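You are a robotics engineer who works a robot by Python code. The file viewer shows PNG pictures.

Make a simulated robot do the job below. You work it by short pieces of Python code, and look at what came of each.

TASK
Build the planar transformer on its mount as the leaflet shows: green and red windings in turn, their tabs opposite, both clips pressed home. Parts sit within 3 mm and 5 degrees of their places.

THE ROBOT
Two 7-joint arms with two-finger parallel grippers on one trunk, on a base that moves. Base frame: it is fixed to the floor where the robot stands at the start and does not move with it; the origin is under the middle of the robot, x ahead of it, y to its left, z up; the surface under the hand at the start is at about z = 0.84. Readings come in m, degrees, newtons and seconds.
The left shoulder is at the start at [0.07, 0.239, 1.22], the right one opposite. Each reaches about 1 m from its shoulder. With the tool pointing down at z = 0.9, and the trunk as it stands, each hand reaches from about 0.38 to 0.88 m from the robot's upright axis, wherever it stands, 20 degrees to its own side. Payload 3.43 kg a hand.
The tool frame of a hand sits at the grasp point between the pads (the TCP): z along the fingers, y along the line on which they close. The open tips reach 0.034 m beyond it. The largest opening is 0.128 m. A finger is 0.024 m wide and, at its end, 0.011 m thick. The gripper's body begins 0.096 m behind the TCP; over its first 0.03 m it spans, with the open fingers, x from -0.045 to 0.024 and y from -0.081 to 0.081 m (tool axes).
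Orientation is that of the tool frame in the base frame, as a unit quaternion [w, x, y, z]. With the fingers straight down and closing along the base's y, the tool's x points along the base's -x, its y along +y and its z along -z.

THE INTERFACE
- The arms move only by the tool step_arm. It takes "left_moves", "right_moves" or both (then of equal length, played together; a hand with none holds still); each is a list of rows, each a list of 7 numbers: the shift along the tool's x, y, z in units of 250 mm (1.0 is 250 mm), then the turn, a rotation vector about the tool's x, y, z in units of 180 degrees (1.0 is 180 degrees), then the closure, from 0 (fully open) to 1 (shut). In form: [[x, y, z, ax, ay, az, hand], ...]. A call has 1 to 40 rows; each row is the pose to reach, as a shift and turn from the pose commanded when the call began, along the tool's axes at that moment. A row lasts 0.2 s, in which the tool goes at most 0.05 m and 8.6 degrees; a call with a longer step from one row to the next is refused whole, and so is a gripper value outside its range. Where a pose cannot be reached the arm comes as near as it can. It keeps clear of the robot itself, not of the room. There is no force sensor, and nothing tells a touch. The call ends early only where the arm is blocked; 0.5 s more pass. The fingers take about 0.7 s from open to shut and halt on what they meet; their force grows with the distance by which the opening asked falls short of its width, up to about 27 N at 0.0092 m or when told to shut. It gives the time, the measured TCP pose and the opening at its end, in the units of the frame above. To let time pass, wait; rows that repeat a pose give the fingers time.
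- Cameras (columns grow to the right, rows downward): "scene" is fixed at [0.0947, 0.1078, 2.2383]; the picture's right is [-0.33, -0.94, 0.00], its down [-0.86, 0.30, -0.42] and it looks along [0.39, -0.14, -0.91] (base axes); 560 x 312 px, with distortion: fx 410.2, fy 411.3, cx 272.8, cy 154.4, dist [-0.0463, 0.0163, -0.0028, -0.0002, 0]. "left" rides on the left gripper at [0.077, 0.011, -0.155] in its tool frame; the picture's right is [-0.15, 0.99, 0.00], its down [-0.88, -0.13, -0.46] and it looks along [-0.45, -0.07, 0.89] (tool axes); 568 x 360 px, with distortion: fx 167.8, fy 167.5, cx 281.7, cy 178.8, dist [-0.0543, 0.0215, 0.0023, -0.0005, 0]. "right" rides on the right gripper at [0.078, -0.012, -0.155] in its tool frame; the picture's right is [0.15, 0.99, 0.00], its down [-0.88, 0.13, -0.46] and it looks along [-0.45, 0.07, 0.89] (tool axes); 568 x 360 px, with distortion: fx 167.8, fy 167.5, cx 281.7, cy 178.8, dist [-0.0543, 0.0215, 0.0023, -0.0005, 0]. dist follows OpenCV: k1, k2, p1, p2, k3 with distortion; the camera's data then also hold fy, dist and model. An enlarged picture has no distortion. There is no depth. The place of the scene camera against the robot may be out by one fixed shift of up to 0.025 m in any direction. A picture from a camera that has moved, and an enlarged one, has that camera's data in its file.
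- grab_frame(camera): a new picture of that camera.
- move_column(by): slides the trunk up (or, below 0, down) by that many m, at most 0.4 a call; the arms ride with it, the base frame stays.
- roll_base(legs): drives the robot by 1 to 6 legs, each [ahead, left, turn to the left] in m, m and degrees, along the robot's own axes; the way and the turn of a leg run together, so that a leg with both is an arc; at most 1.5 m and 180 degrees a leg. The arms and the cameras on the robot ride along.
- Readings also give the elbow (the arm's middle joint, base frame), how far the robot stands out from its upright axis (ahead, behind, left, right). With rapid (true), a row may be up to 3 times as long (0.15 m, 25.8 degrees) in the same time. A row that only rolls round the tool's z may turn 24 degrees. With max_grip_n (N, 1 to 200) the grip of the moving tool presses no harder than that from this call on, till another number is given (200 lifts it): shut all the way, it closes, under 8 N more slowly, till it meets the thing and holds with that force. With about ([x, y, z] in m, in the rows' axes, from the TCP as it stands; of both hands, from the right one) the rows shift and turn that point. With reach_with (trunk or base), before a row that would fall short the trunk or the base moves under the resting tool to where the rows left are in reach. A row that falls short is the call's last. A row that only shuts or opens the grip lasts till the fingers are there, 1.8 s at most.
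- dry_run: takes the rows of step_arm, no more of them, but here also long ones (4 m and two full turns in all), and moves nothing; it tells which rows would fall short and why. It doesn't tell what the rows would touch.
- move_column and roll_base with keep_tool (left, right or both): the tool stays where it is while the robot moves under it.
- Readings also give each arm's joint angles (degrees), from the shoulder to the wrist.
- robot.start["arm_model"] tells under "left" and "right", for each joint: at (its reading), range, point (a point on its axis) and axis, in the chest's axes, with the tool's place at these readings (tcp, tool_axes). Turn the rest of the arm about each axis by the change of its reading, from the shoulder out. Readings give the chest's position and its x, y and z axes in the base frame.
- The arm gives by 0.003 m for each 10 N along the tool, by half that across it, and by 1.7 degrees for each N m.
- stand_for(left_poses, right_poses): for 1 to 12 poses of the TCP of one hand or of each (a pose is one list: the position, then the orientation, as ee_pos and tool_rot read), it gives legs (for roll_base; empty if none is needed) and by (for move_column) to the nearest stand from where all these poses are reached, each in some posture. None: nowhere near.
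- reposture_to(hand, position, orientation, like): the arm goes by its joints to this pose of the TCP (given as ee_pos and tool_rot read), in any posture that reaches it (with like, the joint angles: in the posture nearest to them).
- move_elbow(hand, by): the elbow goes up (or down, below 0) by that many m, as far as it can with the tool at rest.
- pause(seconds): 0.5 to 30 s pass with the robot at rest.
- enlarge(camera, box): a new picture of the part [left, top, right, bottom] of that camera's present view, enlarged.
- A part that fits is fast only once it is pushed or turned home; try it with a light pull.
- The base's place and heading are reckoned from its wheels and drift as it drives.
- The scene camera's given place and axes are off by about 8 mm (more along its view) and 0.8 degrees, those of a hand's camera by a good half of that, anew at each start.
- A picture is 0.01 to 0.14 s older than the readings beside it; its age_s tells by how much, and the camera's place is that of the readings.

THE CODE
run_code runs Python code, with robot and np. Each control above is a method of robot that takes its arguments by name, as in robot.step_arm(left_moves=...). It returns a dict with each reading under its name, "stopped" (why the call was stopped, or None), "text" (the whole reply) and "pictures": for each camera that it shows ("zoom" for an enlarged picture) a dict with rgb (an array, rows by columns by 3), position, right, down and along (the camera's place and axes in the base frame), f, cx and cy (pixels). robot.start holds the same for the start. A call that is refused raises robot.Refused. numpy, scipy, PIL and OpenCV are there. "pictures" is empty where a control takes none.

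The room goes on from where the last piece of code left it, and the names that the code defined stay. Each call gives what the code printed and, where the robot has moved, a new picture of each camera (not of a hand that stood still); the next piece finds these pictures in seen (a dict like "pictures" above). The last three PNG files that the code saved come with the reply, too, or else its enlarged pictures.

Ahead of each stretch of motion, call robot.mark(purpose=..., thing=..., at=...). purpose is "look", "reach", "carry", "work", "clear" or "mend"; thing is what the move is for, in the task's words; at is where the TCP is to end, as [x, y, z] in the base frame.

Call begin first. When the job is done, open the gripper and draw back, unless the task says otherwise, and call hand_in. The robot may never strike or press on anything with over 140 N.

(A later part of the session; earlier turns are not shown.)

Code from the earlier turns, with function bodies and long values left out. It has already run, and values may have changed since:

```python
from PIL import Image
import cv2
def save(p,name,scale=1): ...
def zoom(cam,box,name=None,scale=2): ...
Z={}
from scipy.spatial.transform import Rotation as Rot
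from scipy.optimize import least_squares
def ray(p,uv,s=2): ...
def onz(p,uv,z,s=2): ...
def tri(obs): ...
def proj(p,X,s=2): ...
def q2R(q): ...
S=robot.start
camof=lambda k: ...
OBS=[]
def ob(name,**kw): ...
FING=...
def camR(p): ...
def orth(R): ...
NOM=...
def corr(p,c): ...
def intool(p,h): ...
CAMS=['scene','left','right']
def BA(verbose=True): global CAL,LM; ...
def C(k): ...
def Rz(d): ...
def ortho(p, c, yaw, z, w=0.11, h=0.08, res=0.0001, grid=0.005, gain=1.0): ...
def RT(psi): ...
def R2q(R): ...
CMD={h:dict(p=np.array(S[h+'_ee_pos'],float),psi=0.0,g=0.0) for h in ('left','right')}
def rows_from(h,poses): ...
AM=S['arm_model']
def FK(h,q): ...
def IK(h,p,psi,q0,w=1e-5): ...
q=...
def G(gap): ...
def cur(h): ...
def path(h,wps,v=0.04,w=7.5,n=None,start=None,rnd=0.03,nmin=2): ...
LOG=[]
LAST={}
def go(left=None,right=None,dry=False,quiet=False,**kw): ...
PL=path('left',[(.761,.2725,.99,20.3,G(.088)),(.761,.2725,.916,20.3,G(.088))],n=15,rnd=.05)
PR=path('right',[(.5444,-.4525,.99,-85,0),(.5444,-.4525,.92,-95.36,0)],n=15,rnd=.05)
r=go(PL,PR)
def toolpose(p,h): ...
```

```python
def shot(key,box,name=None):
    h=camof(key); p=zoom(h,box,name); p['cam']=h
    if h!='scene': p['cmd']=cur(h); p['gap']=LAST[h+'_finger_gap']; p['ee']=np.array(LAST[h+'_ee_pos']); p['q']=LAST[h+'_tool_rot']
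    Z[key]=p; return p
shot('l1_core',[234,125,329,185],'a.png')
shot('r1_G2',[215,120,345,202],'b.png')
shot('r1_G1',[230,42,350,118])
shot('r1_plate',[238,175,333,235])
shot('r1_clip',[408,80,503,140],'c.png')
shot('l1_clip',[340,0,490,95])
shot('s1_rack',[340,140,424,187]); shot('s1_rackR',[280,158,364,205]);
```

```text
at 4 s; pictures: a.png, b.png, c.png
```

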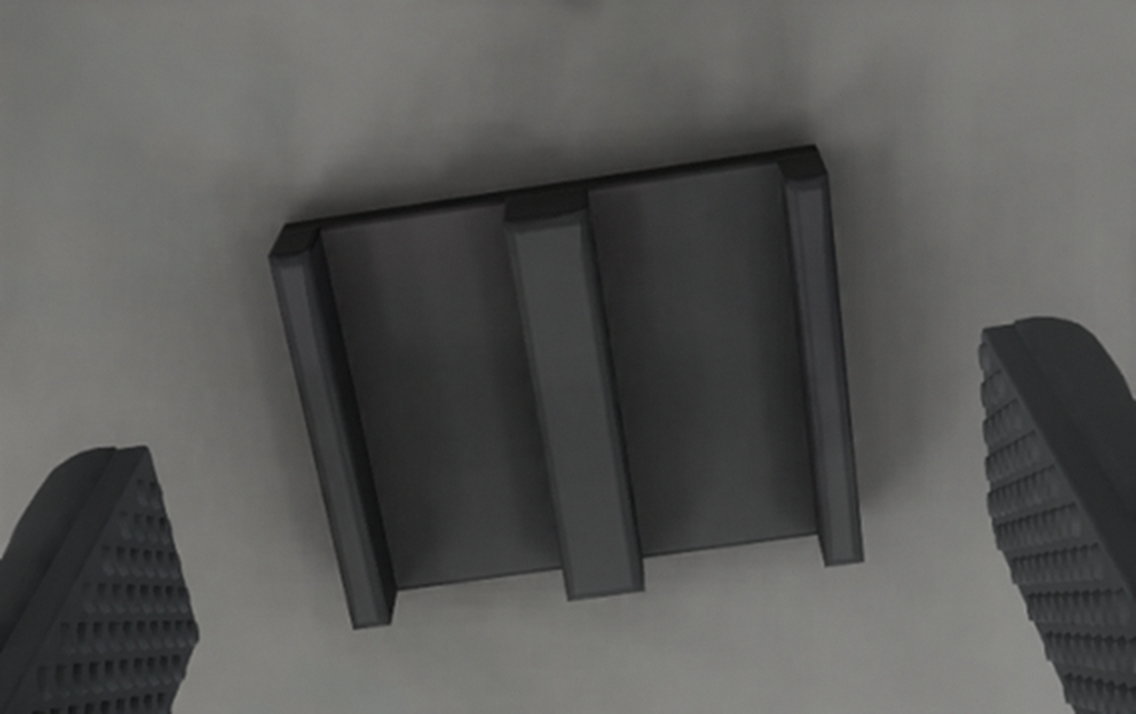

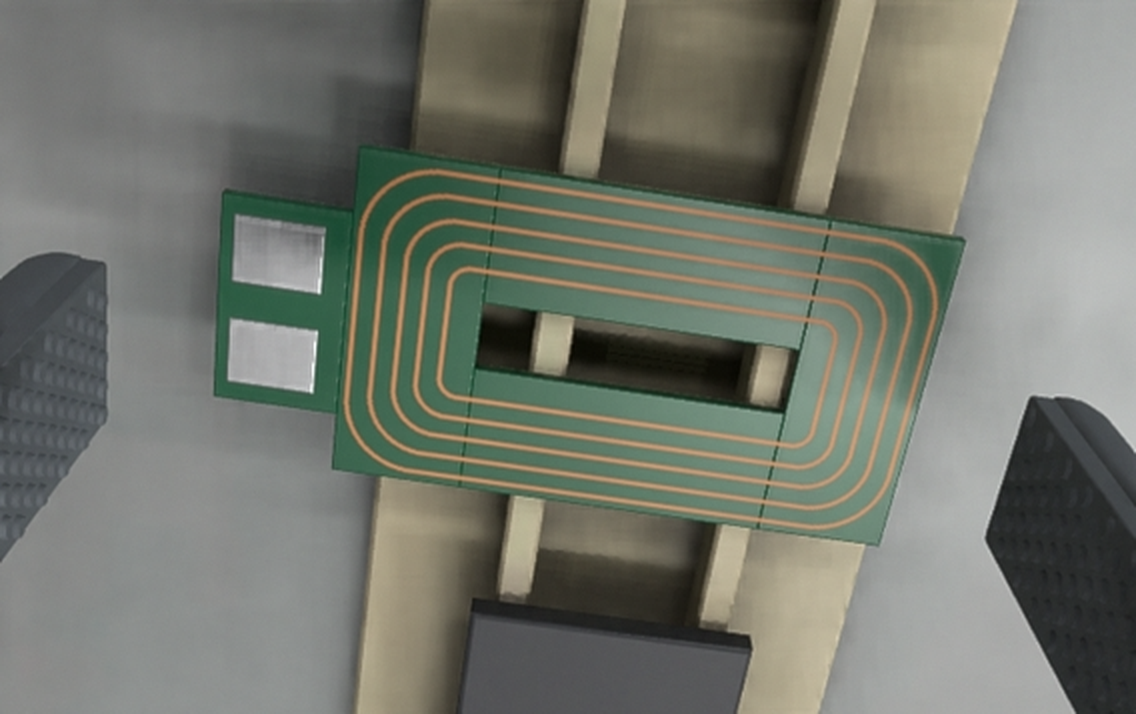

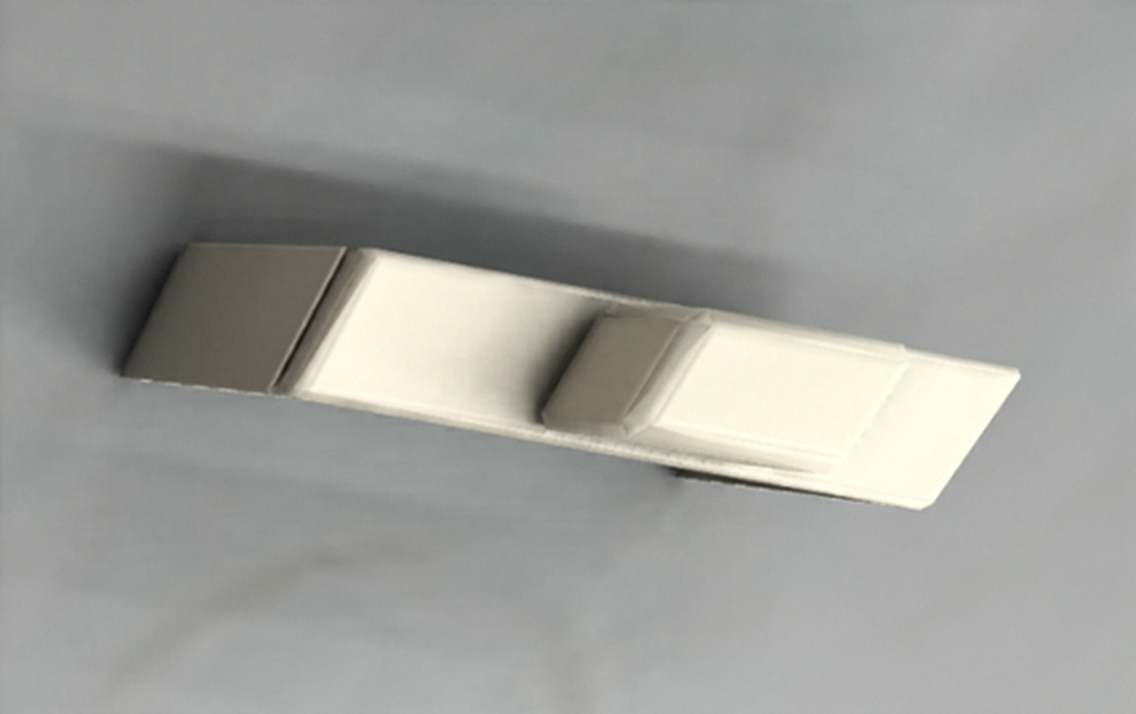

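```python
ob('Enp',l1_core=(816,145)); ob('Enm',l1_core=(287,224)); ob('Efp',l1_core=(864,560))
ob('Efm',l1_core=(353,629),l_core=(434,534),s_core=(612,180))
ob('Ecfp',l1_core=(645,590),l_core=(592,458),s_core=(498,259),r_clipL=(187,637))
ob('Ecfm',l1_core=(568,600),l_core=(552,478),s_core=(527,239))
ob('G2pp',r1_G2=(278,254)); ob('G2pm',r1_G2=(272,356))
ob('G2nm',r1_G2=(332,468),r_f1=(487,88),s_rack=(790+0,0)) ; OBS.pop()
ob('G2fp',r1_G2=(965,240),r_f1=(680,476))
ob('G2np',r1_G2=(360,150),r_f1=(715,141))
ob('CRfootp',r1_clip=(189,242),r_clipR=(613,241),s_clipR=(563,445))
ob('CRfootm',r1_clip=(123,375),r_clipR=(567,231),s_clipR=(611,439))
FING+=[('l1_core',(.0115,-.04415,.034),(147,446)),('l1_core',(-.0115,-.04415,.034),(199,636)),('l1_core',(.0115,.04415,.034),(982,329))]
grp=lambda k:k.split('_')[0]
def BA(verbose=True):
    global CAL,LM,DG
    names=sorted(set(o[0] for o in OBS)); gs=sorted(set(grp(o[1]) for o in OBS if o[1][0]!='s'))
    X0=[LM[m] if m in LM else tri([(C(k),uv) for n,k,uv in OBS if n==m])[0] for m in names]
    ng=len(gs); keys=set(o[1] for o in OBS)
    def res(x):
        c={m:x[6*i:6*i+6] for i,m in enumerate(CAMS)}; dg={g:x[18+6*i:24+6*i] for i,g in enumerate(gs)}; X=x[18+6*ng:].reshape(-1,3); r=[]
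        P={k:corr(Z[k],c[camof(k)]+dg.get(grp(k),0)) for k in keys}
        for n,k,uv in OBS: r+=list((proj(P[k],X[names.index(n)])[0]-uv)/1.5)
        for k,Xt,uv in FING: r+=list((proj(corr(intool(Z[k],camof(k)),c[camof(k)]),np.array(Xt))[0]-uv)/4.)
        r+=list(c['scene'][:3]/.02)+list(c['scene'][3:]/.012)
        for h in ('left','right'): r+=list(c[h][:3]/np.array([.003,.003,.006]))+list(c[h][3:]/.006)
        for g in gs: r+=list(dg[g][:3]/.0006)+list(dg[g][3:]/.0015)
        return np.array(r)
    s=least_squares(res,np.r_[np.concatenate([CAL[m] for m in CAMS]),np.zeros(6*ng),np.ravel(X0)],loss='soft_l1',x_scale=.001)
    CAL={m:s.x[6*i:6*i+6] for i,m in enumerate(CAMS)}; DG={g:s.x[18+6*i:24+6*i] for i,g in enumerate(gs)}; LM=dict(zip(names,s.x[18+6*ng:].reshape(-1,3)))
    r=res(s.x)
    for m in CAMS: print(m,CAL[m][:3]*1000,np.degrees(CAL[m][3:]))
    for g in gs: print(g,DG[g][:3]*1000,np.degrees(DG[g][3:]))
    if verbose:
        for n in names: print(n,LM[n],[np.round(r[2*i:2*i+2]*1.5,1).tolist() for i,o in enumerate(OBS) if o[0]==n])
        print(r[2*len(OBS):2*len(OBS)+2*len(FING)]*4)
BA()
```

```text
scene [10.0067 -9.0446 24.8827] [ 0.2374 -0.7226  0.2999]
left [ 1.314  -1.2145 -8.0303] [-0.081  -0.3806 -0.0733]
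right [ 2.1562 -2.2531  1.5746] [-0.2272  0.1307 -0.226 ]
l [ 0.1843  0.1121 -0.0714] [-0.0178 -0.0019  0.0042]
l1 [-0.2239 -0.1242  0.1637] [ 0.0102 -0.0177 -0.0004]
r [-0.3511 -0.0639 -0.2052] [-0.009  -0.019  -0.0043]
r1 [ 0.0137 -0.4555 -0.1296] [ 0.0269 -0.0018 -0.0233]
B1 [ 0.4406 -0.1002  0.8419] [[0.3, 0.1], [0.6, -0.3], [-0.1, 0.4]]
B2 [ 0.4287 -0.2279  0.8422] [[0.3, 0.9], [0.4, 0.2], [-0.2, 0.5]]
B3 [ 0.3731 -0.2226  0.8411] [[-0.1, -0.1], [-0.0, -0.1]]
B4 [ 0.3848 -0.0951  0.8417] [[0.0, 0.0], [0.0, 0.0]]
CLfm [0.6367 0.3777 0.8604] [[0.7, 0.6], [0.0, 0.4], [1.7, 1.2]]
CLfootf [0.6364 0.3778 0.8364] [[0.2, -2.1], [-1.2, -0.0], [-0.7, -4.0]]
CLfootn [0.5669 0.3857 0.8365] [[0.0, -1.0], [-0.8, -0.7], [-1.0, -5.7]]
CLfp [0.6383 0.3912 0.8613] [[0.9, 0.1], [-0.2, -0.2], [1.2, -0.1]]
CLnm [0.5646 0.3864 0.8589] [[-2.8, 1.0], [3.1, 0.4], [-0.8, 4.7]]
CLnp [0.5663 0.3991 0.8611] [[0.3, 0.4], [0.4, -0.9], [0.6, -0.3]]
CRfootm [ 0.723  -0.3782  0.8394] [[-0.4, -0.6], [-0.6, 0.3], [0.3, -1.7]]
CRfootp [ 0.7257 -0.3645  0.8376] [[0.3, 0.3], [-0.0, -0.1], [-0.4, 1.3]]
Ecfm [0.7853 0.2763 0.8542] [[0.4, -0.0], [-1.0, -0.4], [-0.4, -0.9]]
Ecfp [0.7833 0.2858 0.8512] [[-0.2, -0.4], [-0.1, 0.3], [-0.8, 0.1], [-0.2, 0.5]]
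Efm [0.7951 0.2503 0.8536] [[-0.2, -0.9], [0.2, 0.6], [-0.8, -0.8]]
Efp [0.7735 0.3118 0.8517] [[0.0, -0.1], [0.6, 1.0], [-0.1, 0.2], [0.1, 0.5]]
Enm [0.7501 0.2333 0.8367] [[-0.7, -0.1], [-0.3, -0.0], [1.0, -2.8], [-0.1, 0.6]]
Enp [0.7274 0.295  0.8365] [[-0.4, -0.1], [-0.9, -0.4], [0.4, -0.9], [-0.2, 0.1]]
G1fm [ 0.6045 -0.3924  0.8558] [[0.1, -0.1], [-0.0, 0.2]]
G1pm [ 0.5022 -0.3642  0.8552] [[0.0, -0.2], [-0.1, -0.3]]
G1pp [ 0.5036 -0.3471  0.8549] [[0.1, -0.5], [-0.4, 0.8], [-0.4, 1.3]]
G2fp [ 0.6054 -0.4317  0.8548] [[-0.0, 0.1], [0.1, 0.0]]
G2nm [ 0.5067 -0.4761  0.8575] [[0.1, 0.8], [1.2, -0.2]]
G2np [ 0.5118 -0.4229  0.8572] [[0.1, -0.7], [-1.3, -0.1]]
G2pm [ 0.4972 -0.4572  0.8562] [[0.3, 0.0], [-0.1, 0.2], [0.0, 0.3]]
G2pp [ 0.4988 -0.44    0.8564] [[-0.6, -0.3], [-0.2, -0.6], [0.0, -0.4]]
R1fm [ 0.6199 -0.1959  0.8554] [[-0.3, 0.4], [-0.2, -0.4], [-0.8, 0.3]]
R1fp [ 0.6243 -0.1425  0.8567] [[-0.2, 0.4], [-0.0, 0.8]]
R1nm [ 0.5267 -0.1878  0.8551] [[0.1, 0.4], [0.9, -0.4], [1.3, -0.5]]
R1np [ 0.5316 -0.1339  0.8552] [[-0.2, 0.8], [0.2, 1.9]]
R1pm [ 0.5173 -0.1679  0.8556] [[0.1, 0.0], [0.4, -0.1], [0.7, -0.3]]
R1pp [ 0.519  -0.1509  0.8554] [[0.0, 0.1], [0.1, 0.2], [0.4, 0.3]]
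R1tabm [ 0.5077 -0.1756  0.8551] [[-0.0, 0.5], [0.5, -0.0], [0.8, 0.3]]
R2fm [ 0.6124 -0.2901  0.8554] [[0.1, -0.4], [-0.7, 1.9], [-0.0, 0.6]]
R2pm [ 0.51   -0.2622  0.8554] [[-0.0, 0.4], [1.4, -0.6], [0.8, -0.2]]
R2pp [ 0.5115 -0.2451  0.8554] [[0.0, -0.2], [-0.5, 1.0], [-0.1, 0.6]]
rimFL [ 0.4413 -0.1209  0.8644] [[-1.7, -0.7], [-2.9, 0.1], [0.2, -0.9]]
rimFR [ 0.4332 -0.2078  0.865 ] [[-0.0, -1.4], [-1.1, 0.8], [0.6, -2.2]]
rimNL [ 0.3805 -0.1156  0.8663] [[-0.6, -1.0], [-0.1, -1.0]]
rimNR [ 0.3722 -0.2022  0.8638] [[0.4, 0.4], [0.1, 0.5]]
spot1 [0.7157 0.2629 0.8367] [[1.2, -0.0], [2.3, 0.5], [-0.3, 1.0]]
spot2 [0.6822 0.3997 0.836 ] [[0.1, 1.3], [-0.4, 1.7]]
[ 3.1907  2.3827  0.205  -2.881  -1.6439  0.661   0.3759  1.2712 -1.8887 -0.1375 -0.6326  1.7243  0.0599  0.1865 -0.1753 -1.7014  1.6452 -0.4448  0.1286
  0.1004  1.1275  0.1673]
at 4 s; pictures: none, as the robot has not moved
```

```python
from scipy.ndimage import map_coordinates, gaussian_filter, gaussian_filter1d
def P2M(pose):
    pose=np.r_[pose,np.zeros(6-len(pose))]
    return Rot.from_euler('ZXY',pose[3:6],degrees=True).as_matrix(),pose[:3]
def samples(segs,step=1.0,trim=0.8):
    X=[];D=[];I=[]
    for i,(a,b) in enumerate(segs):
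        a=np.array(a,float);b=np.array(b,float);L=np.linalg.norm(b-a)
        for t in np.linspace(trim,L-trim,max(2,int(L/step))): X.append(a+(b-a)*t/L);D.append((b-a)/L);I.append(i)
    return np.array(X)/1000,np.array(D)/1000,np.array(I)
def find_edges(p,Xw,Dw,k):
    im=np.sqrt(p['rgb'].astype(float)+5)
    uv=proj(p,Xw,1); t=proj(p,Xw+Dw,1)-uv; t/=np.linalg.norm(t,axis=1)[:,None]; n=np.c_[-t[:,1],t[:,0]]
    s=np.arange(-k-2,k+2.01,.25); prof=0
    for o in (-1,0,1):
        Q=uv[:,None]+n[:,None]*s[None,:,None]+t[:,None]*o
        prof=prof+np.stack([map_coordinates(im[...,c],[Q[...,1],Q[...,0]],order=1,mode='nearest') for c in range(3)],-1)
    g=np.linalg.norm(gaussian_filter1d(prof,2.5,axis=1,order=1),axis=2)[:,8:-8]; ss=s[8:-8]
    j=(g*np.exp(-.5*(ss/(1.2*k))**2)).argmax(1); ok=(j>0)&(j<len(ss)-1); j=np.clip(j,1,len(ss)-2); ar=np.arange(len(j))
    a,b,c=g[ar,j-1],g[ar,j],g[ar,j+1]; off=ss[j]+.25*np.clip(.5*(a-c)/np.minimum(a-2*b+c,-1e-9),-1,1)
    H,W=im.shape[:2]; ok&=(uv[:,0]>3)&(uv[:,0]<W-4)&(uv[:,1]>3)&(uv[:,1]<H-4)&(b>0.08)
    return uv+n*off[:,None],n,ok
def fit(ps,segs,pose0,free=(0,1,2,3),ks=(8,4,2,2),verbose=False):
    if isinstance(ps,dict): ps=[ps]; segs=[segs]
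    pose=np.r_[pose0,np.zeros(6-len(pose0))].astype(float); SM=[samples(s) for s in segs]; free=list(free)
    sc=np.array([.001,.001,.001,1,1,1])
    for k in ks:
        R,t=P2M(pose); E=[find_edges(p,X@R.T+t,D@R.T,k) for p,(X,D,I) in zip(ps,SM)]
        def res(x,full=False):
            q=pose.copy(); q[free]+=x*sc[free]; R,t=P2M(q)
            rr=[((proj(p,X@R.T+t,1)-e)*n).sum(1)*ok for p,(X,D,I),(e,n,ok) in zip(ps,SM,E)]
            return rr if full else np.concatenate(rr)
        s=least_squares(res,np.zeros(len(free)),loss='cauchy',f_scale=max(.4,k/4)); rr=res(s.x,True); pose[free]+=s.x*sc[free]
    if verbose:
        for r_,(X,D,I),(e,n,ok) in zip(rr,SM,E): print('  res px',[round(float(np.median(r_[(I==i)&ok])),1) if ((I==i)&ok).any() else None for i in range(I.max()+1)])
    return pose
def overlay(p,items,name,gain=1.0,s=2):
    im=cv2.resize(np.clip(p['rgb']*float(gain),0,255).astype(np.uint8),None,fx=s,fy=s,interpolation=cv2.INTER_CUBIC)
    for (segs,pose),col in zip(items,[(255,255,0),(0,255,255),(255,0,255),(255,128,0)]):
        R,t=P2M(pose)
        for a,b in segs:
            q=(proj(p,np.array([a,b])/1000@R.T+t,s)*16).astype(int); cv2.line(im,tuple(q[0]),tuple(q[1]),col,1,cv2.LINE_AA,4)
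    Image.fromarray(im).save(name)
cu,cv_,ch=24.75,32.8,15
CORE_F=[((-cu,-cv_,0),(-cu,cv_,0)),((-cu,-cv_,ch-.3),(cu,-cv_,ch-.3)),((-cu,cv_,ch-.3),(cu,cv_,ch-.3)),((cu,-cv_,ch-.3),(cu,-cv_+5,ch-.3)),((cu,cv_-5,ch-.3),(cu,cv_,ch-.3)),((cu,-5,ch-.3),(cu,5,ch-.3)),((cu,-26,5),(cu,-7,5)),((cu,7,5),(cu,26,5))]
cp=fit(C('l1_core'),CORE_F,[.7615,.2725,.837,20.3],verbose=True); print('core',cp)
print('core first view',fit(C('l_core'),CORE_F,[.7615,.2725,.837,20.3],free=(0,1,3),verbose=True))
overlay(C('l1_core'),[(CORE_F,cp)],'a.png',1.6)
wu,wv,wt,tv,su,sv,th=46.85,27.15,66.85,17,25.5,5.65,2.2
def WIND(side=1,t=th):
    # side: +1 if the camera is on the winding's +v side
    zp,zm=(-t,0) if side>0 else (0,-t)
    return [((-wu,wv,zp),(wu,wv,zp)),((-wu,-wv,zm),(wu,-wv,zm)),((wu,-wv,0),(wu,wv,0)),((-wt,-tv,0),(-wt,tv,0)),((-wt,tv,zp),(-wu,tv,zp)),((-wt,-tv,zm),(-wu,-tv,zm)),
            ((-wu,tv,0),(-wu,wv,0)),((-wu,-tv,0),(-wu,-wv,0)),((-su,sv,0),(su,sv,0)),((-su,-sv,0),(su,-sv,0)),((su,-sv,0),(su,sv,0)),((-su,-sv,0),(-su,sv,0))]
g2=fit(C('r1_G2'),WIND(1),[.5555,-.4540,.8555,-5.36],verbose=True); print('G2',g2)
overlay(C('r1_G2'),[(WIND(1),g2)],'b.png')
g1=fit(C('r1_G1'),WIND(-1),[.5605,-.3612,.8555,-5.36],verbose=True); print('G1',g1)
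overlay(C('r1_G1'),[(WIND(-1),g1)],'c.png')
for h in CMD:
    print(h,toolpose(Z[h[0]+'1_clip'],h)[0],cur(h))
```

```text
res px [-0.2, -0.2, 0.2, 0.2, -0.0, 0.1, 0.4, 0.4]
core [ 0.7617  0.2728  0.8374 20.2205  0.      0.    ]
  res px [0.1, -0.7, 0.3, -0.1, -0.1, -0.2, -0.0, -0.1]
core first view [ 0.7613  0.2725  0.837  20.2377  0.      0.    ]
  res px [-0.1, -0.5, -0.0, -0.0, 1.1, 0.1, -0.8, -0.2, 1.6, 0.5, 0.9, 1.8]
G2 [ 0.5569 -0.4562  0.8531 -5.3612  0.      0.    ]
  res px [0.0, -0.2, 0.0, -0.0, 0.1, 0.1, 0.3, -0.2, -0.4, 0.8, 1.2, -0.5]
G1 [ 0.5603 -0.3616  0.8571 -5.3679  0.      0.    ]
left [0.7589 0.2723 0.916 ] [ 0.761   0.2725  0.916  20.3     0.3125]
right [ 0.5449 -0.4512  0.9208] [  0.5444  -0.4525   0.92   -95.36     0.    ]
at 4 s; pictures: a.png, b.png, c.png
```

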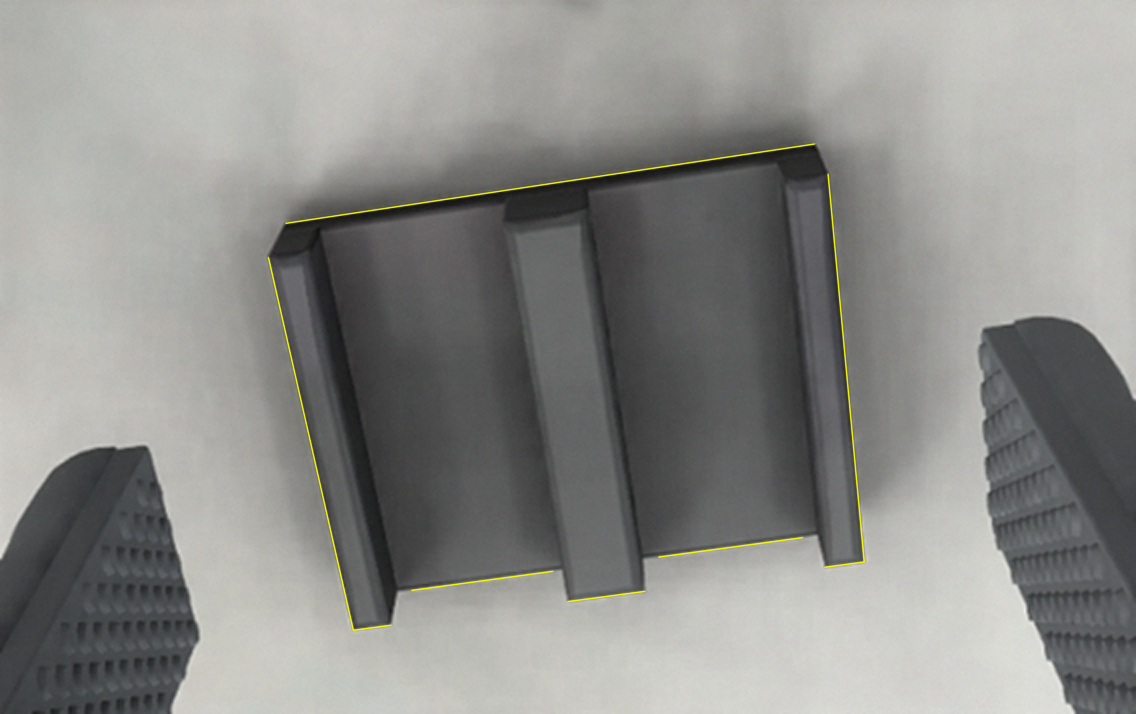

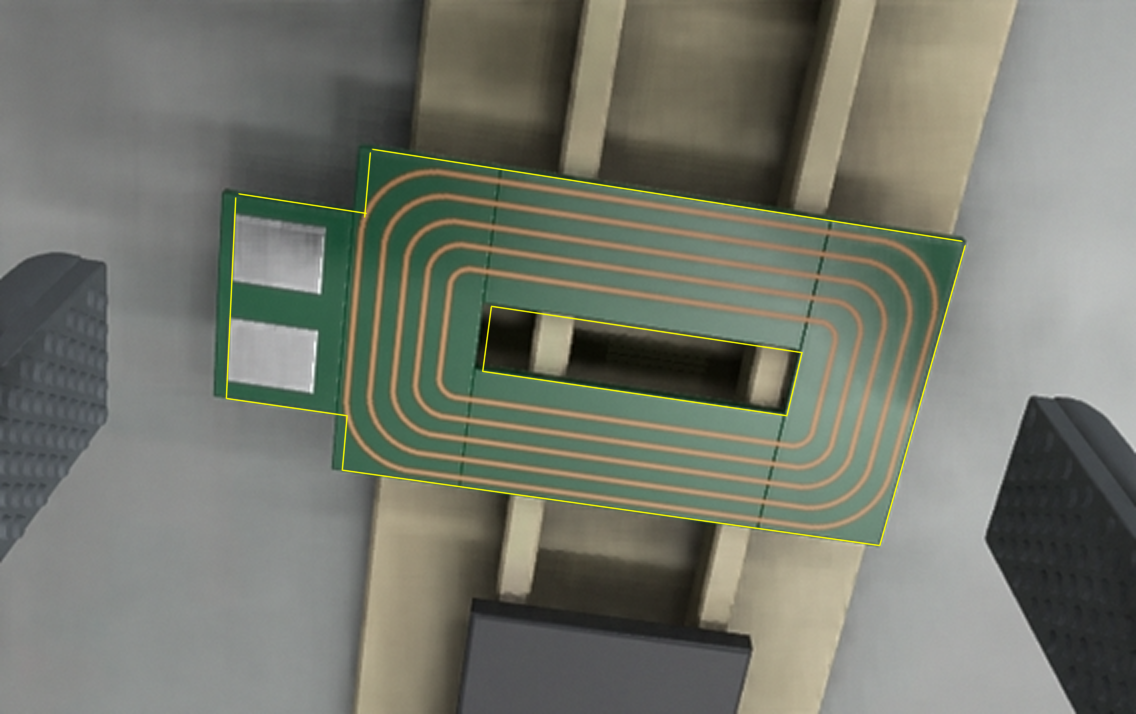

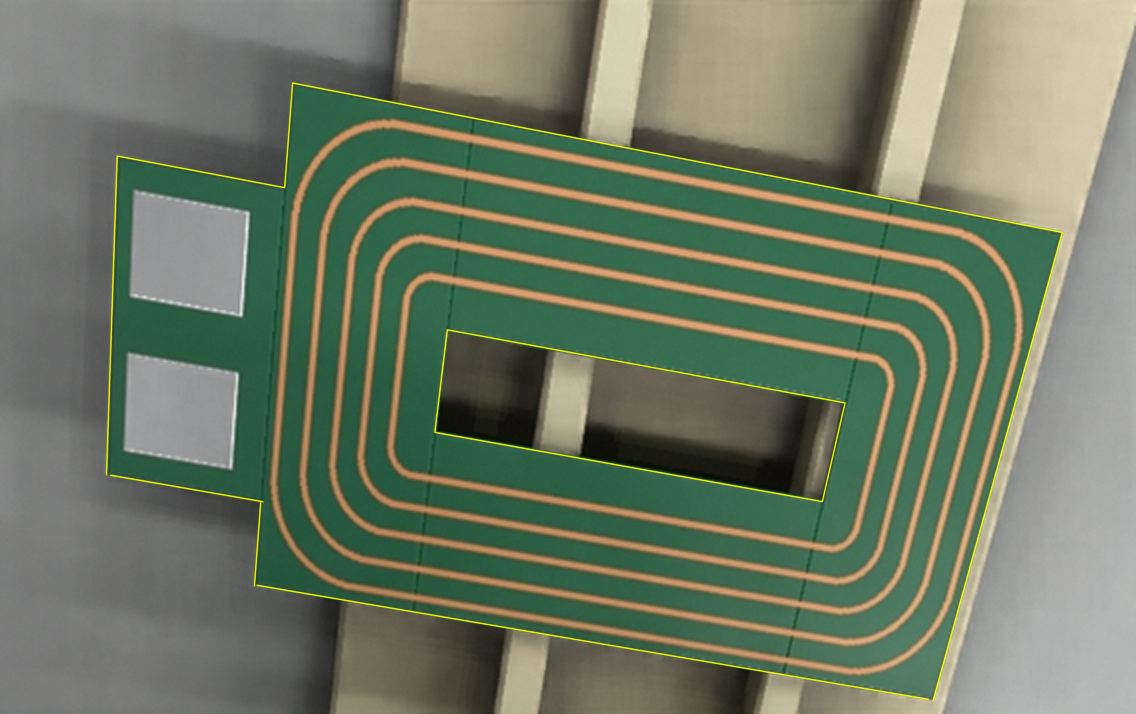

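```python
robot.mark(purpose='reach',thing='E core',at=[.7615,.2727,.878])
T=(.7634,.2728,.8778,20.4)
P=path('left',[T+(G(.080),)],v=.016)
P.append(np.array(T+(1.0,)))
r=go(left=P,max_grip_n=18)
shot('l2_core',[234,140,329,200],'a.png')
print(toolpose(Z['l2_core'],'left')[0])
```

```text
left cmd [ 0.7634  0.2728  0.8778 20.4     1.    ] err mm [-1.2  0.1  0.5] deg [0.21 0.15 0.11] gap 0.0659 [75.9, 28.5, -77.3, 60.2, 76.3, -88.9, 50.9]
t 6.3 base [-0.0022, -0.0009, -0.1] chest [0.0062, -0.0001, 1.2184]
[0.7603 0.273  0.8786]
at 6 s; pictures: scene, left, a.png
```

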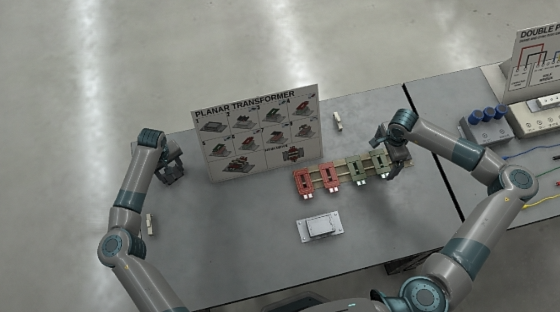

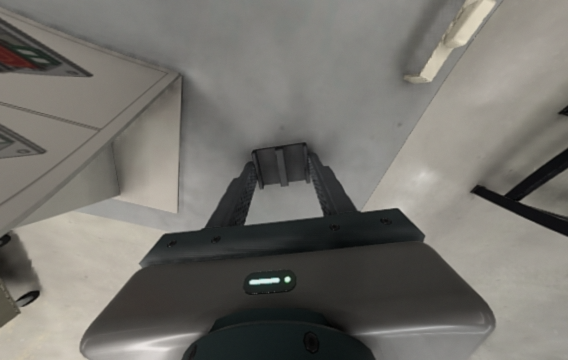

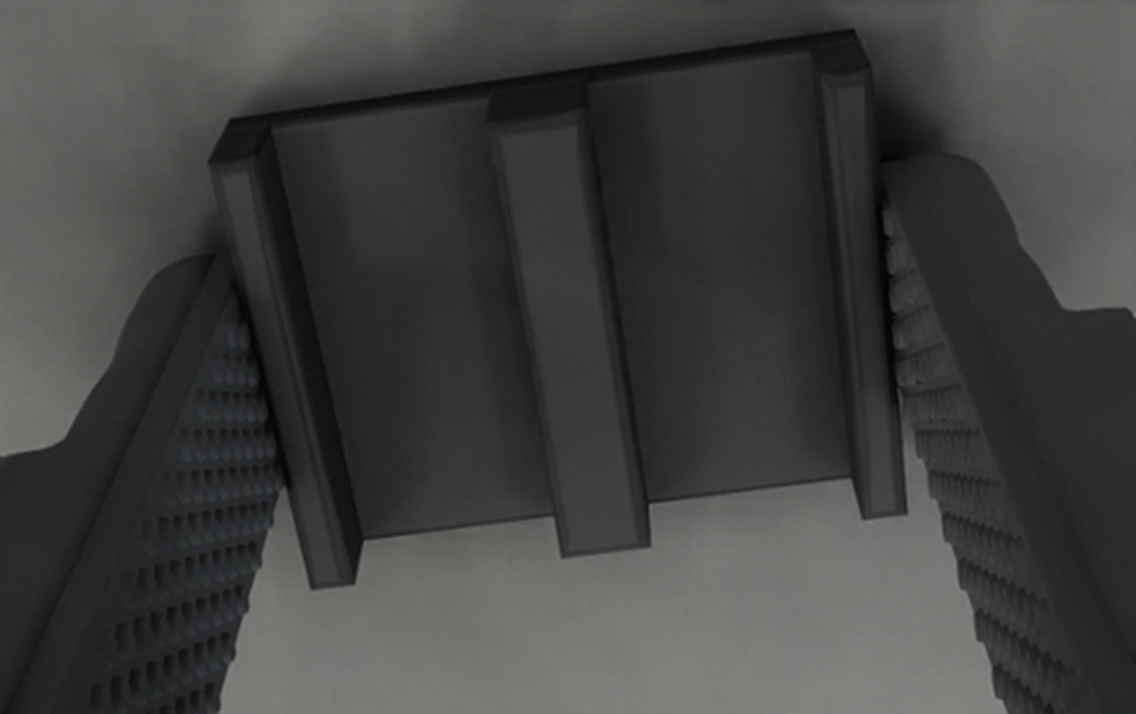

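```python
cu,cv_,ch=24.9,33.0,15
CORE_F=[((-cu,-cv_,0),(-cu,cv_,0)),((-cu,-cv_,ch-.3),(-15,-cv_,ch-.3)),((-cu,cv_,ch-.3),(-15,cv_,ch-.3)),((13,-cv_,ch-.3),(cu,-cv_,ch-.3)),((13,cv_,ch-.3),(cu,cv_,ch-.3)),((cu,-cv_,ch-.6),(cu,-cv_+5,ch-.6)),((cu,cv_-5,ch-.6),(cu,cv_,ch-.6)),((cu,-5,ch-.6),(cu,5,ch-.6)),((cu,-26,4.3),(cu,-7,4.3)),((cu,7,4.3),(cu,26,4.3))]
cp2=fit(C('l2_core'),CORE_F,cp[:4],verbose=True); tp,Rp=toolpose(Z['l2_core'],'left'); print(cp2, Rp.T@(cp2[:3]-tp))
MC=np.mean([LM[b] for b in ('B1','B2','B3','B4')],0); print(MC)
robot.mark(purpose='carry',thing='E core to the mount',at=[.4068,-.1614,.914])
P=path('left',[(.7634,.2728,.945,20.4,1),(.56,.21,.96,10,1),(.4085,-.1612,.955,-5.36,1),(.4085,-.1612,.915,-5.36,1)],v=.042,rnd=.09)
print(len(P)); go(left=P,dry=True)
r=go(left=P)
shot('l3_m',[215,125,350,210],'a.png')
print(toolpose(Z['l3_m'],'left')[0])
shot('s3_m',[278,202,362,249],'b.png');
```

```text
res px [0.1, 0.7, -0.9, 0.4, -0.6, 0.1, -0.0, 0.0, -0.3, -0.3]
[ 0.7609  0.2731  0.8379 20.3392  0.      0.    ] [-0.0008 -0.0003  0.0407]
[ 0.4068 -0.1614  0.8417]
18
every row is in reach
left cmd [ 0.4085 -0.1612  0.915  -5.36    1.    ] err mm [-2.3  0.  -0.2] deg [-0.11  0.01  0.09] gap 0.0659 [76.0, -5.0, -87.6, 105.1, 77.1, -96.8, 103.8]
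t 10.3 base [-0.0022, -0.0009, -0.1] chest [0.0051, -0.0038, 1.2205]
[ 0.4071 -0.1609  0.9155]
at 10 s; pictures: scene, left, a.png, b.png
```

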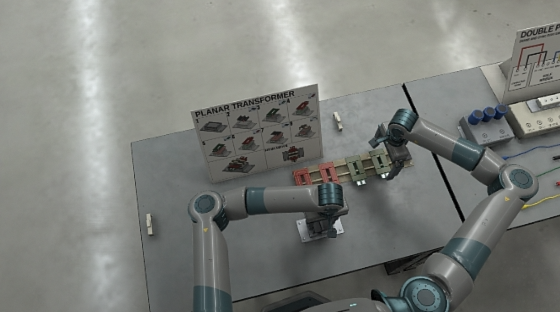

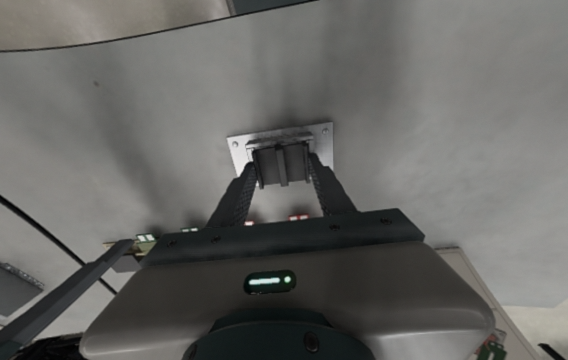

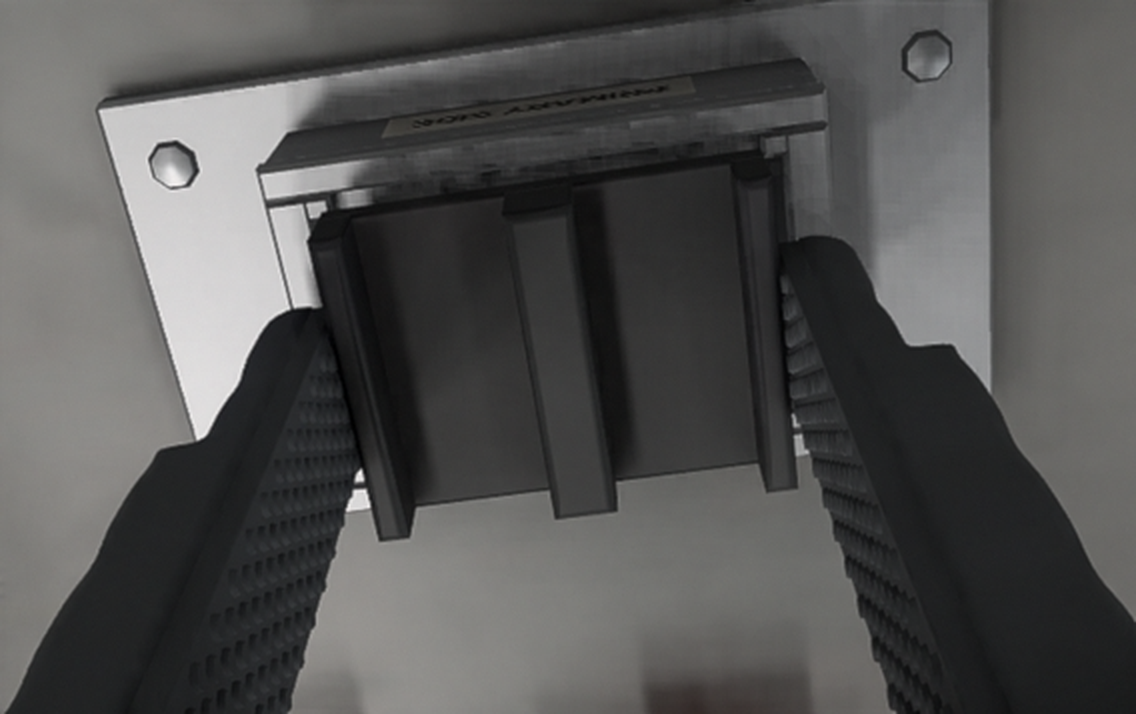

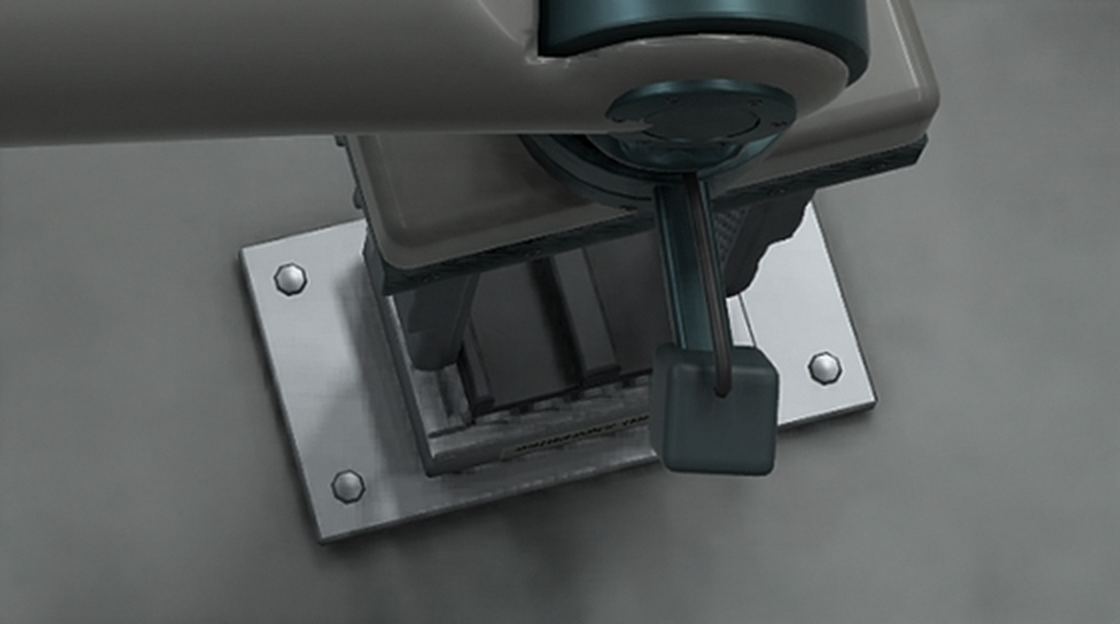

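```python
ob('B3',l3_m=(174,165)); ob('B4',l3_m=(927,55))
ob('rimNR',l3_m=(260,174)); ob('rimNL',l3_m=(824,92))
BA(False)
MC=np.mean([LM[b] for b in ('B1','B2','B3','B4')],0); d=LM['B1']+LM['B4']-LM['B2']-LM['B3']; MY=-np.degrees(np.arctan2(d[0],d[1])); print(MC,MY,[LM[k] for k in ('B1','B2','B3','B4','rimNR','rimNL','rimFL','rimFR')])
for uv in [(310,125),(917,295),(778,617),(212,469)]: print((onz(C('r_mount'),uv,.841)-MC)@Rz(MY)*1000)
save(ortho(C('l3_m'),MC,MY,0.865,gain=1.4),'a.png')
save(ortho(C('l3_m'),MC,MY,0.841,w=.17,h=.1,res=.00015,gain=1.2),'b.png')
save(ortho(C('r_mount'),MC,MY,0.841,w=.17,h=.1,res=.00015),'c.png')
```

```text
scene [  9.5936 -10.7812  25.8863] [ 0.1762 -0.7121  0.2895]
left [ 1.3084 -1.1622 -8.0108] [-0.0593 -0.3887 -0.0693]
right [ 2.2212 -2.0442  1.508 ] [-0.1803  0.1249 -0.2278]
l [ 0.1549  0.2661 -0.1444] [-0.0219 -0.0065 -0.0088]
l1 [-0.3185 -0.0751  0.1007] [ 0.0067 -0.0245 -0.0016]
l3 [-0.4111 -1.0539  0.1088] [ 0.0375 -0.0258  0.014 ]
r [-0.1368  0.2742 -0.1196] [-0.036  -0.0113 -0.0008]
r1 [ 0.1076 -0.6518 -0.2567] [ 0.0383  0.0117 -0.0257]
[ 0.407  -0.1613  0.8426] -5.311596620714218 [array([ 0.4408, -0.1001,  0.8426]), array([ 0.4289, -0.2276,  0.8429]), array([ 0.3732, -0.2224,  0.8425]), array([ 0.3851, -0.0949,  0.8424]), array([ 0.3728, -0.2019,  0.8653]), array([ 0.3807, -0.1153,  0.8668]), array([ 0.4416, -0.1207,  0.8651]), array([ 0.4334, -0.2076,  0.8657])]
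[-39.5423 -74.2145  -1.5886]
[-39.6283  74.6051  -1.5886]
[38.6708 74.6103 -1.5886]
[ 38.2283 -74.247   -1.5886]
at 10 s; pictures: a.png, b.png, c.png
```

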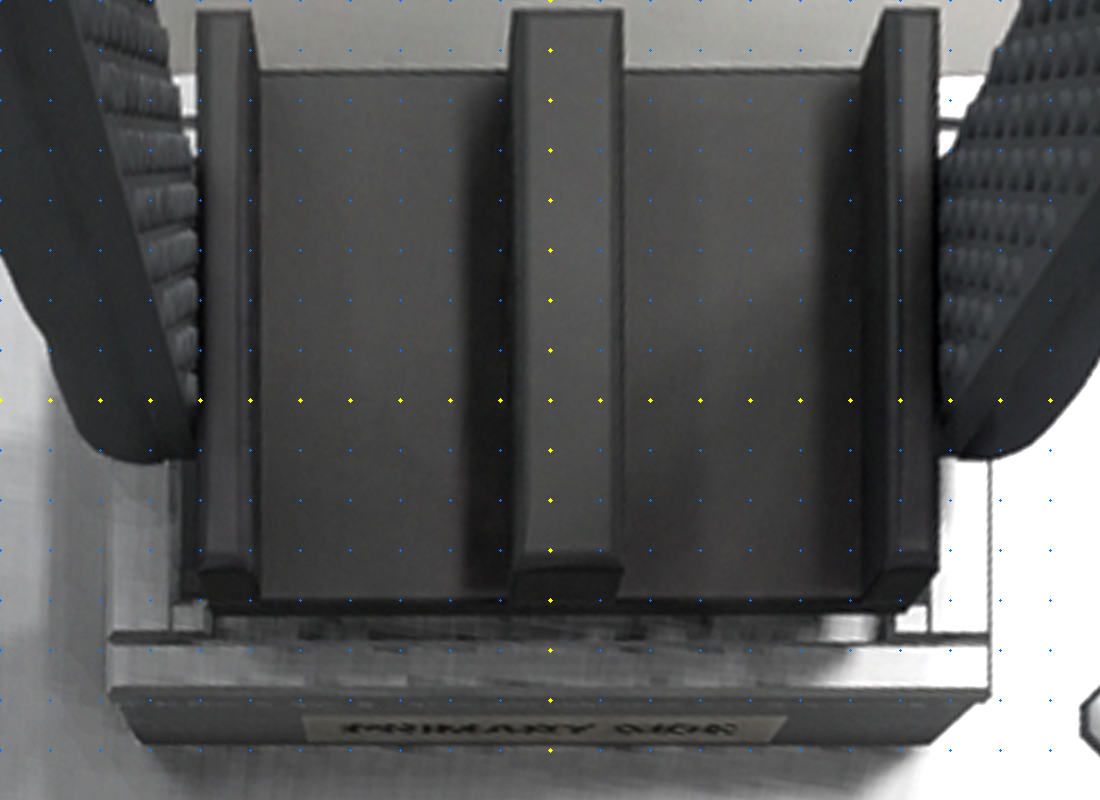

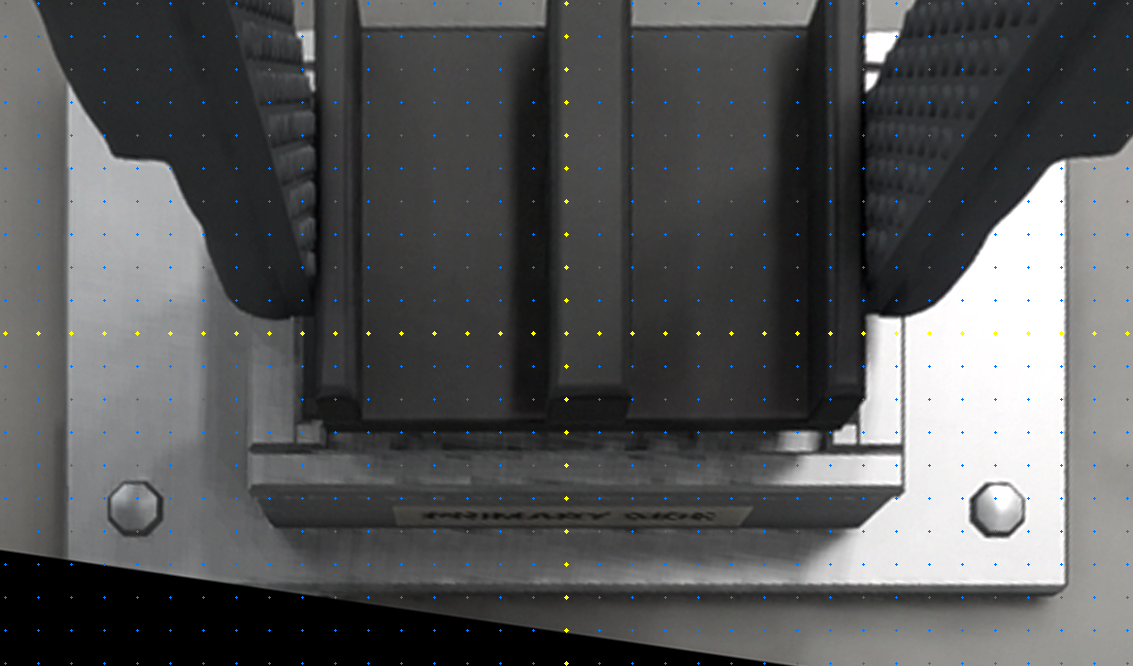

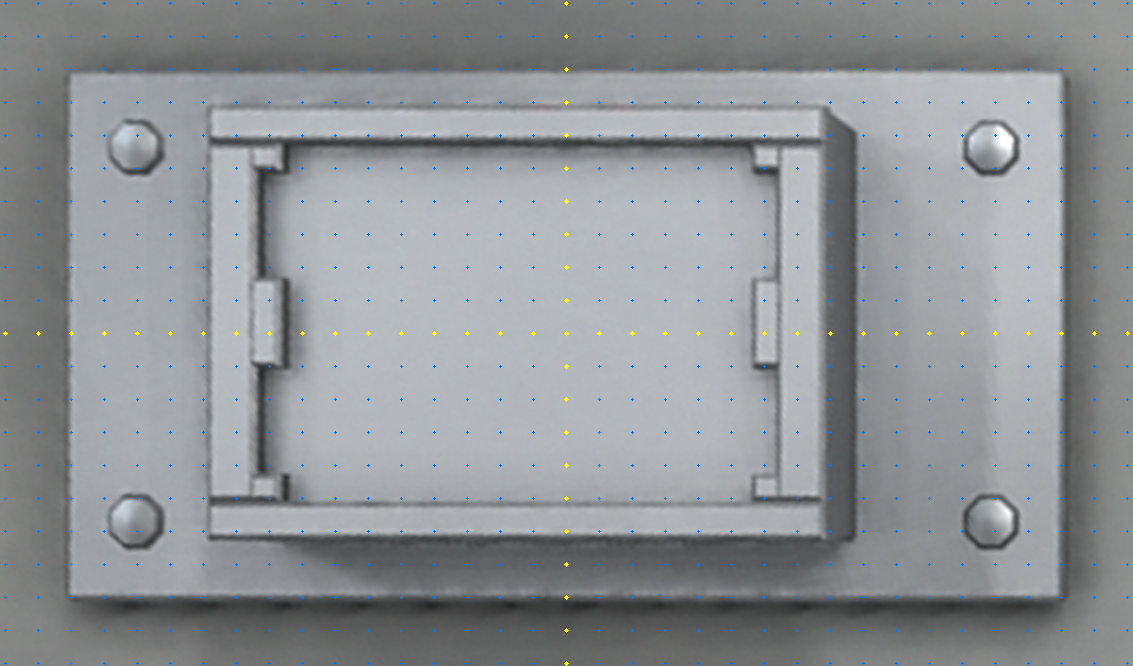

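```python
RIM_F=[((-24.5,-44,-.4),(-8,-44,-.4)),((-24.5,44,-.4),(-8,44,-.4)),((-25.8,-43,0),(-25.8,-35,0)),((-25.8,35,0),(-25.8,43,0)),((-30,-43,0),(-30,-26,0)),((-30,26,0),(-30,43,0)),
       ((-36,-74.85,-24.4),(0,-74.85,-24.4)),((-36,74.85,-24.4),(0,74.85,-24.4))]
mp=fit(C('l3_m'),RIM_F,[MC[0]+.0011,MC[1],.8655,MY],ks=(2,1.5,1.5),verbose=True); print('mount',mp)
tp,Rp=toolpose(Z['l3_m'],'left'); c0=tp+Rp@np.array([-.0008,-.0003,.0407])
cp3=fit(C('l3_m'),CORE_F,np.r_[c0,MY],ks=(3,2,2),verbose=True); print('core',cp3,c0)
print((mp[:3]-cp3[:3])@Rz(MY)*1000, mp[3]-cp3[3])
overlay(C('l3_m'),[(CORE_F,cp3),(RIM_F,mp)],'a.png',1.5)
```

```text
res px [0.6, -0.9, 0.2, 0.4, -0.0, -0.2, -0.1, 0.1]
mount [ 0.4083 -0.1613  0.8652 -5.4032  0.      0.    ]
  res px [0.1, 0.3, -1.2, 0.1, -0.3, 0.0, 0.2, 0.1, -0.3, -0.2]
core [ 0.4078 -0.1613  0.8744 -5.1707  0.      0.    ] [ 0.4077 -0.1613  0.8748]
[ 0.5558  0.1108 -9.2853] -0.23252914483414688
at 10 s; pictures: a.png
```

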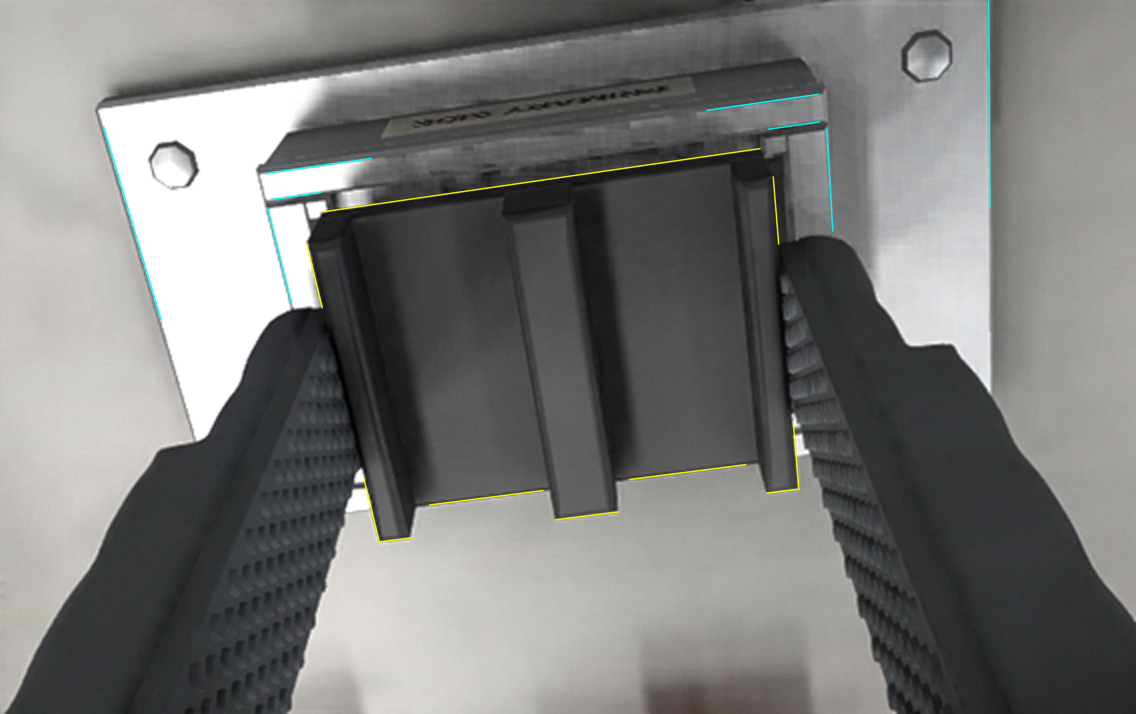

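```python
robot.mark(purpose='carry',thing='E core into the mount',at=[.4073,-.1612,.9018])
c=cur('left'); T=c+np.array([.00055,.00005,-.0135,-.2,0])
P=[c+(T-c)*np.array([a,a,b,a,1]) for a,b in ((.7,.25),(1,.55),(1,.8),(1,1))]
r=go(left=P)
shot('l4_m',[215,125,350,210],'a.png'); shot('s4_m',[278,202,362,249],'b.png')
tp,Rp=toolpose(Z['l4_m'],'left'); c0=tp+Rp@np.array([-.0008,-.0003,.0407])
mp=fit(C('l4_m'),RIM_F,mp[:4],ks=(3,2,1.5,1.5),verbose=True); print('mount',mp)
cp4=fit(C('l4_m'),CORE_F[1:],np.r_[c0,MY],ks=(3,2,2),verbose=True); print('core',cp4,c0)
print((mp[:3]-cp4[:3])@Rz(MY)*1000, mp[3]-cp4[3])
```

```text
left cmd [ 0.409  -0.1612  0.9015 -5.56    1.    ] err mm [-1.3 -0.4  2. ] deg [ 0.01  0.11 -0.17] gap 0.0659 [75.2, -5.0, -88.5, 104.5, 76.2, -96.3, 102.8]
t 11.2 base [-0.0022, -0.0009, -0.1] chest [0.0048, -0.0039, 1.2206]
  res px [-0.1, 1.0, 0.9, 0.7, -0.5, -0.0, -0.0, -0.0]
mount [ 0.4084 -0.1609  0.8638 -5.1185  0.      0.    ]
  res px [0.0, -0.1, 0.0, 0.2, None, 1.5, 2.0, 0.0, -0.1]
core [ 0.4066 -0.161   0.8618 -5.3256  0.      0.    ] [ 0.4056 -0.1607  0.8625]
[1.8012 0.2764 2.0347] 0.2071245248196103
at 11 s; pictures: scene, left, a.png, b.png
```

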